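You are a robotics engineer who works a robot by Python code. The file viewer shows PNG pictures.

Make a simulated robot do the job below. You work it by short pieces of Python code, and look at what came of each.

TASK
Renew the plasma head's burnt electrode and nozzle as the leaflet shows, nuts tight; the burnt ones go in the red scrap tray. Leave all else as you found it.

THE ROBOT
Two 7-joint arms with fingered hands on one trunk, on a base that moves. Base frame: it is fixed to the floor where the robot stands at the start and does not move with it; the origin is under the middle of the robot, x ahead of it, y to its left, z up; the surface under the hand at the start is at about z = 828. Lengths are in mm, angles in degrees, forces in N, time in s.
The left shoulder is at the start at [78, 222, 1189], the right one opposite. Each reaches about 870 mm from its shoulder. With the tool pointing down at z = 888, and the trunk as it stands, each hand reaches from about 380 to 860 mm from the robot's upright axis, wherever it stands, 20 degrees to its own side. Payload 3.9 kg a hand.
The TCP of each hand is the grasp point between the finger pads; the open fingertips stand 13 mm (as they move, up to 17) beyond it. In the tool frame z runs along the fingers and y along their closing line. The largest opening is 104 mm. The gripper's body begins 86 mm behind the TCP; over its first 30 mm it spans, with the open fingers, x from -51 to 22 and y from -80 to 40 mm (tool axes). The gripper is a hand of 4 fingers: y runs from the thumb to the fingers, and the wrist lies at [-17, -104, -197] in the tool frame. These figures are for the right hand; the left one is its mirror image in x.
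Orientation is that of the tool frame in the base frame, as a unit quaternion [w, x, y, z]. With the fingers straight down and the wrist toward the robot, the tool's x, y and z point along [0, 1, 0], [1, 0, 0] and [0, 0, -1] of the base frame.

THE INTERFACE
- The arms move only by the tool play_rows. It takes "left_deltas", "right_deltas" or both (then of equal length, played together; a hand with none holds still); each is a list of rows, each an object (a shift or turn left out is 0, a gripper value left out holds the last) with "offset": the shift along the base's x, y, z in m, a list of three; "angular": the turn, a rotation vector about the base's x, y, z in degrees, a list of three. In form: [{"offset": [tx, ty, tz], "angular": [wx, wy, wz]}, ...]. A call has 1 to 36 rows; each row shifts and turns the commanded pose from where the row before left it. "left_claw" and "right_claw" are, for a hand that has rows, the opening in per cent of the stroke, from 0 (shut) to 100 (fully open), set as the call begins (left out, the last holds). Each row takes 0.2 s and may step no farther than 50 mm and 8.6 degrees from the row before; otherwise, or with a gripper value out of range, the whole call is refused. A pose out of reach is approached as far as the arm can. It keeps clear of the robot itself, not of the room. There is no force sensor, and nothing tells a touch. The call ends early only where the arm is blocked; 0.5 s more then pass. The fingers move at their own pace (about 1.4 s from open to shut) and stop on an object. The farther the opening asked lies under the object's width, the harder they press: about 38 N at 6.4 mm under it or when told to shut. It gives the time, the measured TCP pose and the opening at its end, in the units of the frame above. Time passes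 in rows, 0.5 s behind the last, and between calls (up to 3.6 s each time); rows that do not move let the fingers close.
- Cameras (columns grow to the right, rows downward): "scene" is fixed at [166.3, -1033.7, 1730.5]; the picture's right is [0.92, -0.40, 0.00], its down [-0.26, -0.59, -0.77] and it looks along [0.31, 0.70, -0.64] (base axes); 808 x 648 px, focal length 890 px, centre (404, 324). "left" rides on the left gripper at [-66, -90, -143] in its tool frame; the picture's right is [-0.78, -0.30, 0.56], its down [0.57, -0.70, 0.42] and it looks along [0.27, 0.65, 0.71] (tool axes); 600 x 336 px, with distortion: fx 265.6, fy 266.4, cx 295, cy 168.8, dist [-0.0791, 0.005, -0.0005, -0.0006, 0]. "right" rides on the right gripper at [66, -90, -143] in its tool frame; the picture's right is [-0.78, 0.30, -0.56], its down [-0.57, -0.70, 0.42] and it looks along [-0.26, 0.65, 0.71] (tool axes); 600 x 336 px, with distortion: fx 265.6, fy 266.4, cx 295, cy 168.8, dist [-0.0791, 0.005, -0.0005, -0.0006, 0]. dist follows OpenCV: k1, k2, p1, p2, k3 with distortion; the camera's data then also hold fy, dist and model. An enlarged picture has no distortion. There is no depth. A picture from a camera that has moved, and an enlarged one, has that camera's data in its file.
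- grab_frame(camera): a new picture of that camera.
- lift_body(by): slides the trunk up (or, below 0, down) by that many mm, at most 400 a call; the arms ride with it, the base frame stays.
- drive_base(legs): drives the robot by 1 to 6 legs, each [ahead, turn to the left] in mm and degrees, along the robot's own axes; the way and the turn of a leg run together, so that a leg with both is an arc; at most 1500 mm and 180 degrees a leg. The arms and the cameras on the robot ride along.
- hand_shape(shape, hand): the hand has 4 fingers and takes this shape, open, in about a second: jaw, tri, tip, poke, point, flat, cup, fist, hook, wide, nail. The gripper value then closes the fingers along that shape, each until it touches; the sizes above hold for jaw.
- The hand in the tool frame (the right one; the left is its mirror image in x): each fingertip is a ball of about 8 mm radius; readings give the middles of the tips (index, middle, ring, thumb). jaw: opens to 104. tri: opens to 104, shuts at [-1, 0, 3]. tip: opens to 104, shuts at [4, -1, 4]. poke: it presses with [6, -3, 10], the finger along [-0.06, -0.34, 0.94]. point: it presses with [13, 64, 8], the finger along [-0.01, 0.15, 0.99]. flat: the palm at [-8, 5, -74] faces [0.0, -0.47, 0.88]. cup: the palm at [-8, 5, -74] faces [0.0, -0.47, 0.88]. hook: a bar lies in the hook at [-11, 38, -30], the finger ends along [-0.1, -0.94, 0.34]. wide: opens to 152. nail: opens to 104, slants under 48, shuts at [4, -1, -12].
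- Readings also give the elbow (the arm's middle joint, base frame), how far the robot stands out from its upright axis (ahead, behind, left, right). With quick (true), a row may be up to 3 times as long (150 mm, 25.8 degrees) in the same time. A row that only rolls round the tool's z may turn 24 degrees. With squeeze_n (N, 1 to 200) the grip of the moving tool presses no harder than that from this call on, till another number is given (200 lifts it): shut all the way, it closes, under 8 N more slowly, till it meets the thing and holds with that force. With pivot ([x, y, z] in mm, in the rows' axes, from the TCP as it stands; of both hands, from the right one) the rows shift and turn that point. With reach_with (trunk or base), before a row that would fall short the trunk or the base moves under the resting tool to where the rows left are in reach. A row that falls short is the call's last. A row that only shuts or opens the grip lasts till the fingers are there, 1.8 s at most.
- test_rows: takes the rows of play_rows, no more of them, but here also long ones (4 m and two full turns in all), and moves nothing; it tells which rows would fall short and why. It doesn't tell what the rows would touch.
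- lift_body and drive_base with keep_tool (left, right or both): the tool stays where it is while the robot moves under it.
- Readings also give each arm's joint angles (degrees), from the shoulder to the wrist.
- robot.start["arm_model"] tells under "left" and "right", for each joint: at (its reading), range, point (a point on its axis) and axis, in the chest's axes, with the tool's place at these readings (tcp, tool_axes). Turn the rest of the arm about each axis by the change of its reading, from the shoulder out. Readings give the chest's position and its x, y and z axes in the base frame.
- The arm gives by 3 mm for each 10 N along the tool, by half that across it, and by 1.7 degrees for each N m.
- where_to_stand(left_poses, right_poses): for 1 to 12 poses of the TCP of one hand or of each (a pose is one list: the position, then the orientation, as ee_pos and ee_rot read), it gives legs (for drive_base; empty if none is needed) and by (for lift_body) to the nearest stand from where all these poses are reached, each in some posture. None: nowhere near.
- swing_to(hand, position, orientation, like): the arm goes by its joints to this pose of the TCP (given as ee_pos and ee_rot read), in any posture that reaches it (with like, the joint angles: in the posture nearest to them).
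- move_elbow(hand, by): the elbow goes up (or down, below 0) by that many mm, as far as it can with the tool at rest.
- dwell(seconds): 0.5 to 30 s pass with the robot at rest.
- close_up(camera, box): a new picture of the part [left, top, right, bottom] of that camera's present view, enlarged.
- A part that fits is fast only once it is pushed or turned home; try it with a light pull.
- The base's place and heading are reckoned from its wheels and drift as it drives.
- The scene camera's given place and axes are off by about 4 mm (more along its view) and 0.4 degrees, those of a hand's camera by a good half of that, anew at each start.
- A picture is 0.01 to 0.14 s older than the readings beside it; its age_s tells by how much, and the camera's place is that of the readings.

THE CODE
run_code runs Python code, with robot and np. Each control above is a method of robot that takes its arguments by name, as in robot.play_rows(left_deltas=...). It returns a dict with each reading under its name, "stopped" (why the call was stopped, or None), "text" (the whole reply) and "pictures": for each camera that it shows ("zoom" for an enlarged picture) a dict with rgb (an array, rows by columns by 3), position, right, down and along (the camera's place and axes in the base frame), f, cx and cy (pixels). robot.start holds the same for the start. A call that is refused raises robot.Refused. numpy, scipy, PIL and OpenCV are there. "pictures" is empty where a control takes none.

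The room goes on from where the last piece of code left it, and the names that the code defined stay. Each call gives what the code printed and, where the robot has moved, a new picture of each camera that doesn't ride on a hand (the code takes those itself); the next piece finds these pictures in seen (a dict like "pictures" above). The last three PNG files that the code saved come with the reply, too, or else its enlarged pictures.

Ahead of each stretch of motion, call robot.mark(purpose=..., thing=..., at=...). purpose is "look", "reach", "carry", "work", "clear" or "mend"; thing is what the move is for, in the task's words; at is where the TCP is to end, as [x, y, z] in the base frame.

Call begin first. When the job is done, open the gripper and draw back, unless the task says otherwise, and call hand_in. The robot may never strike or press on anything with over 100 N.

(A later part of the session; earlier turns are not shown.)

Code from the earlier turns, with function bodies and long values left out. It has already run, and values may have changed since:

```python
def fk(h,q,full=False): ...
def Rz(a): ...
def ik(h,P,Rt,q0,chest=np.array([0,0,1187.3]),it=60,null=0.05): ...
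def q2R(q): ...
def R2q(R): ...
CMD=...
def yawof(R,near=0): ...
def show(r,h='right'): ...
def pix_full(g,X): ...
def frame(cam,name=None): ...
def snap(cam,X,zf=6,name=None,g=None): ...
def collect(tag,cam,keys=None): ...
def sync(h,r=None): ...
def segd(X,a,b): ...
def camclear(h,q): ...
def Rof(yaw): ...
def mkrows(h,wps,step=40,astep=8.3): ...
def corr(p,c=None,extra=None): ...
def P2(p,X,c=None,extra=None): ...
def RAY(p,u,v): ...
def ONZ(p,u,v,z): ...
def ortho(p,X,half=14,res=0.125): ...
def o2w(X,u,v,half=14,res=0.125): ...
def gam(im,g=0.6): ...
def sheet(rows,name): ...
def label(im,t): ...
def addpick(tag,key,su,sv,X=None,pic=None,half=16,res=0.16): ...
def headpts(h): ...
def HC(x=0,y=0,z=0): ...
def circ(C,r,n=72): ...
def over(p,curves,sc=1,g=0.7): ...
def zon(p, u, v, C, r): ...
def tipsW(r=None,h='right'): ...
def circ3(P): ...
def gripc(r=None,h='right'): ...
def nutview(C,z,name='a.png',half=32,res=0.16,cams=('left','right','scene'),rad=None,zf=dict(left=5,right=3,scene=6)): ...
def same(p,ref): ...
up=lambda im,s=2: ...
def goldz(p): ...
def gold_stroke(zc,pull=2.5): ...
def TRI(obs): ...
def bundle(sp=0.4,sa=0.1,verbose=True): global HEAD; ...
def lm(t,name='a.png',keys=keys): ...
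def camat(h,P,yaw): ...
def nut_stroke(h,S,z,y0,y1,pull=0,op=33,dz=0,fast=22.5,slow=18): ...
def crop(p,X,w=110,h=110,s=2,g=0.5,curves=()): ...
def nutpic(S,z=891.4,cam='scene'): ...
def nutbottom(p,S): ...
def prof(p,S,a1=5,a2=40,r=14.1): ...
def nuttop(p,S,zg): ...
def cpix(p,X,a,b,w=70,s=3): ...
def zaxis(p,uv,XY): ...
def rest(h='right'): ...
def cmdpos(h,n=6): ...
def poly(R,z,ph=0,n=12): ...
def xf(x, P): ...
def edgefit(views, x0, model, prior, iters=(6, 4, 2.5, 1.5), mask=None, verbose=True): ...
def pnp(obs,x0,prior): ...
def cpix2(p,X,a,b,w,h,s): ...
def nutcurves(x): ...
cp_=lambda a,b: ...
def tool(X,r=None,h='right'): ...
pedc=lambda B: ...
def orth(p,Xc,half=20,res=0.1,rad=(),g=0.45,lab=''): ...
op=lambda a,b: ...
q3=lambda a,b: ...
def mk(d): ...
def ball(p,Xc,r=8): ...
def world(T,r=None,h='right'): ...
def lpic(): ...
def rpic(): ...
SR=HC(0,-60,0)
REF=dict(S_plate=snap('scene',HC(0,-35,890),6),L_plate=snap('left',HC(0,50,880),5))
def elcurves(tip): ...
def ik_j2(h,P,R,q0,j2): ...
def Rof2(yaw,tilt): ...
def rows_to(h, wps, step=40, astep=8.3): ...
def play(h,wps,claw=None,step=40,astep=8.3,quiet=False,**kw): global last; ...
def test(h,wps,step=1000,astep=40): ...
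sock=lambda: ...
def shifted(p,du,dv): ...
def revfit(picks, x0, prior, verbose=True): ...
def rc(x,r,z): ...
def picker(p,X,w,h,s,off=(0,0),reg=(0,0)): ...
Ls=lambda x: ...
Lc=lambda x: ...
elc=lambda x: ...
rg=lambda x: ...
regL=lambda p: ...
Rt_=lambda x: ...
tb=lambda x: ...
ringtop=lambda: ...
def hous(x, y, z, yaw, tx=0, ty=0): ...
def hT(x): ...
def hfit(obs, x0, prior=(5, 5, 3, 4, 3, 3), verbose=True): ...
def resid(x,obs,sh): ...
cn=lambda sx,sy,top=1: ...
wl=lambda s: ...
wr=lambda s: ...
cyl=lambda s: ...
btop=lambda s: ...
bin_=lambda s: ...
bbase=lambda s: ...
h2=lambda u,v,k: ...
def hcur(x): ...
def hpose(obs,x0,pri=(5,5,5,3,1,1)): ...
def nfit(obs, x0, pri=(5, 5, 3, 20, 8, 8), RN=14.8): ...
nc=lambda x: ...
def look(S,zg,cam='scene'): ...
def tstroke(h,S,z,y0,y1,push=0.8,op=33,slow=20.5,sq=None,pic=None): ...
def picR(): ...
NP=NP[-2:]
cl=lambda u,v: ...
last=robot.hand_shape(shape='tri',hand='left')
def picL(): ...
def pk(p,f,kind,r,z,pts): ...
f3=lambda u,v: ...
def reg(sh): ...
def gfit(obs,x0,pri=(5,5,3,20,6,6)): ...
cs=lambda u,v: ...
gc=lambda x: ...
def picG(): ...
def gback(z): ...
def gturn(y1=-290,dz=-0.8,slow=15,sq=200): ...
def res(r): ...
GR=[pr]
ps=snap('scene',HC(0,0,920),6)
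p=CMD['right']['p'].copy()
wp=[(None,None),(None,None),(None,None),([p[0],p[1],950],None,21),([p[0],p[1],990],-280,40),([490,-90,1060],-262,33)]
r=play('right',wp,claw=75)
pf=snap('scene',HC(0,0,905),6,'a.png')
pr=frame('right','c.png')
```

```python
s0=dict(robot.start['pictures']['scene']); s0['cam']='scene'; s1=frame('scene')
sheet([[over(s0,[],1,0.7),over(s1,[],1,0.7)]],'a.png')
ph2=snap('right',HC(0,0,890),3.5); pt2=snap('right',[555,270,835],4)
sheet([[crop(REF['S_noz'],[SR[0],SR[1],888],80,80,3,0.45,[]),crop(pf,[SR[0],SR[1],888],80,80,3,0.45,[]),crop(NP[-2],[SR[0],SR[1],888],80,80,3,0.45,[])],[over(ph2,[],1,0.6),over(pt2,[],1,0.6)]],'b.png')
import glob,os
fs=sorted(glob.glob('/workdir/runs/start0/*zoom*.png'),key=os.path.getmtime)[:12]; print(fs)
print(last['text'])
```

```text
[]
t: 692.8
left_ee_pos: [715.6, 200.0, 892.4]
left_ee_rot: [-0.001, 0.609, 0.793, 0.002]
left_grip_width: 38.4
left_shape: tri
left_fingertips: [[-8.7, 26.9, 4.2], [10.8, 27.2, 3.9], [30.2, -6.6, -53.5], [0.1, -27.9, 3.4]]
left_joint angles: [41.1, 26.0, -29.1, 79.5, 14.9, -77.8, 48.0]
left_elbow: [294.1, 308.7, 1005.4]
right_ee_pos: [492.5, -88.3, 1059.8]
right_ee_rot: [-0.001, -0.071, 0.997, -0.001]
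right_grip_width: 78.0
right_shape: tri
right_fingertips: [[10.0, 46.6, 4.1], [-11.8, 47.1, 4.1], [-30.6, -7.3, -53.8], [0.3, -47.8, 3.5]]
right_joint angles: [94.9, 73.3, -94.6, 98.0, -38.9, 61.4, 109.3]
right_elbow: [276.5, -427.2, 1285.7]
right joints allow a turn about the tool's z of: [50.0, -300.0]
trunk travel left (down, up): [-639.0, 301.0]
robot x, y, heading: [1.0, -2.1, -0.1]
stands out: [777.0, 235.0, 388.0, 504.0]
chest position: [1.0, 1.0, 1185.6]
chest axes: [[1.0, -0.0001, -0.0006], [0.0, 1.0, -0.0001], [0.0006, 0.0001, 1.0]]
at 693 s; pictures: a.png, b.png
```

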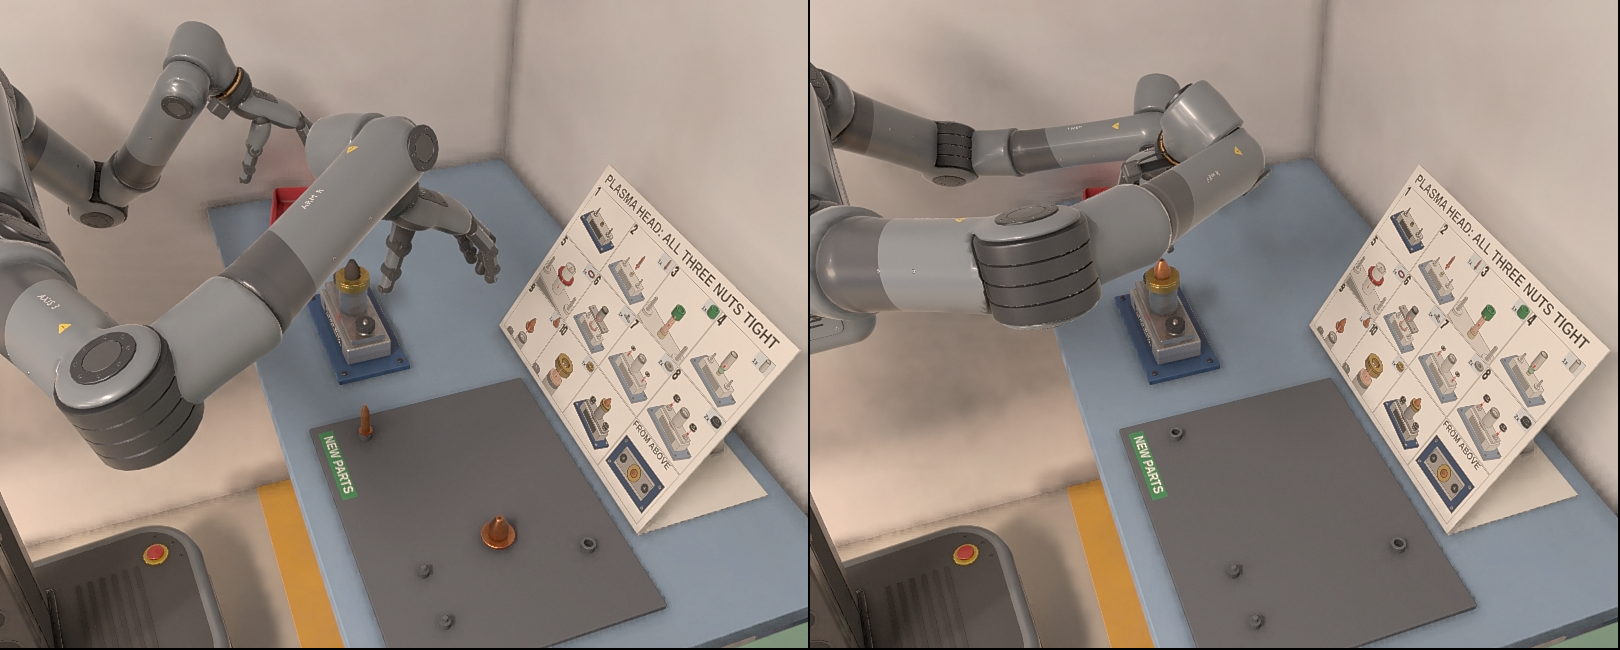

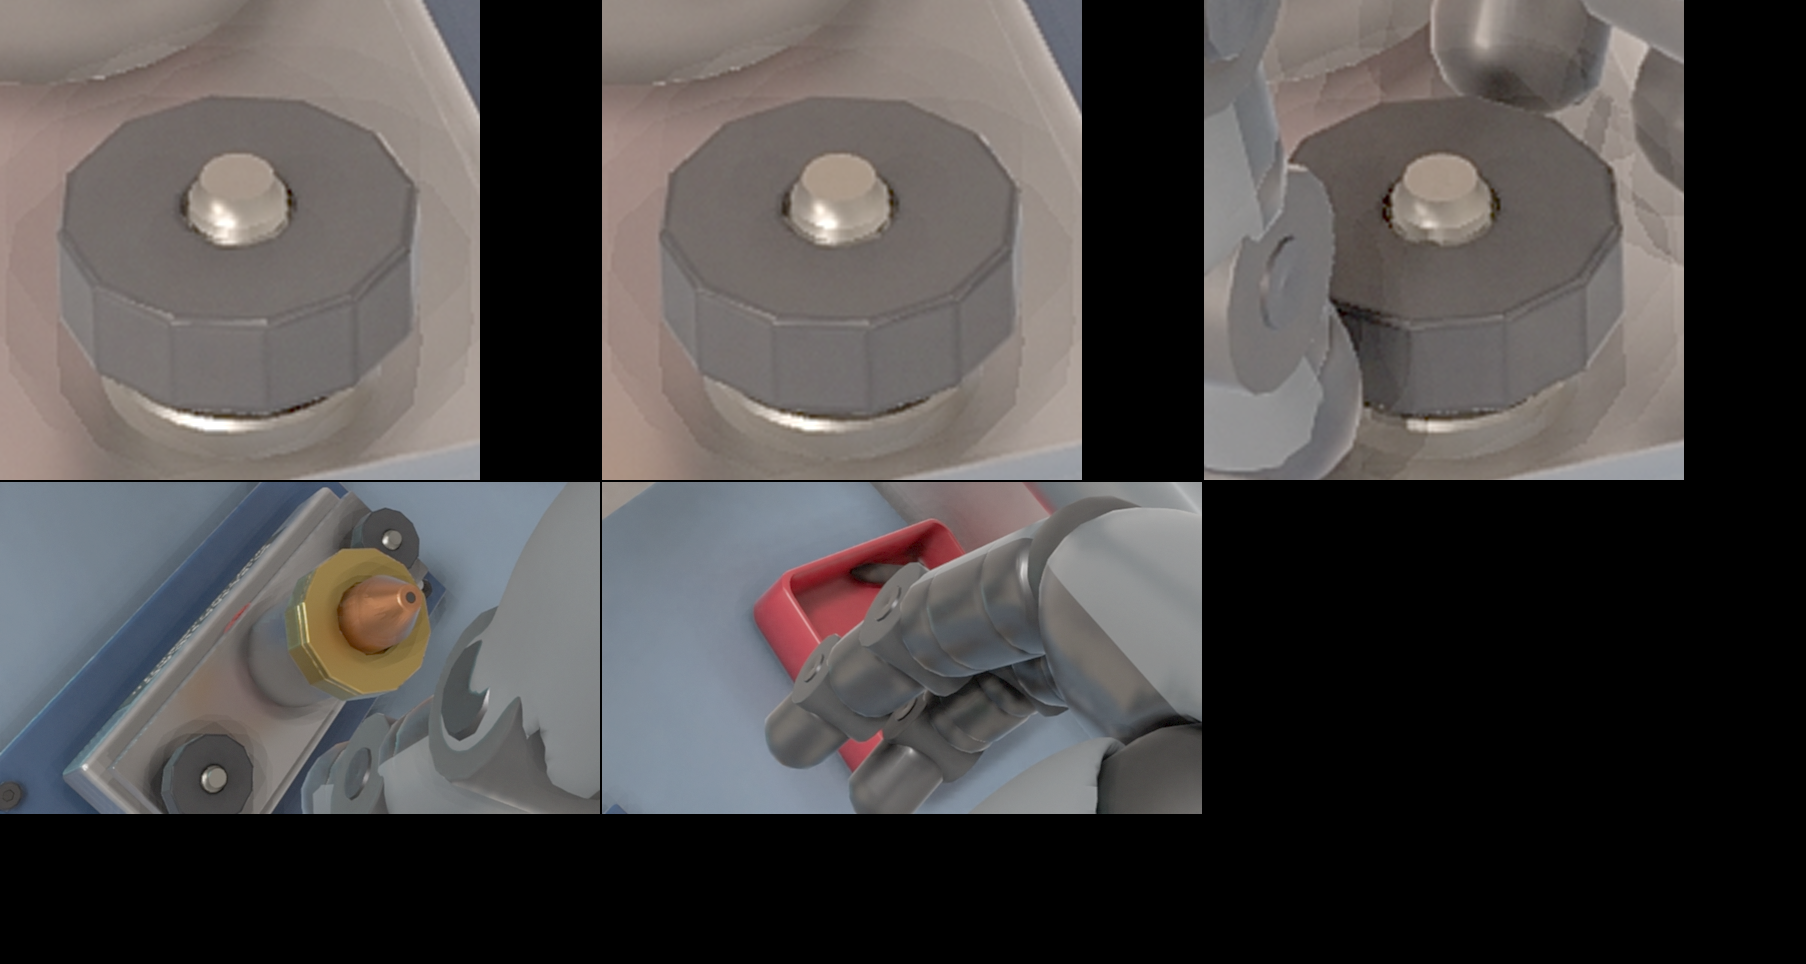

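Request:
hand_in()

```text
Handed in.
```

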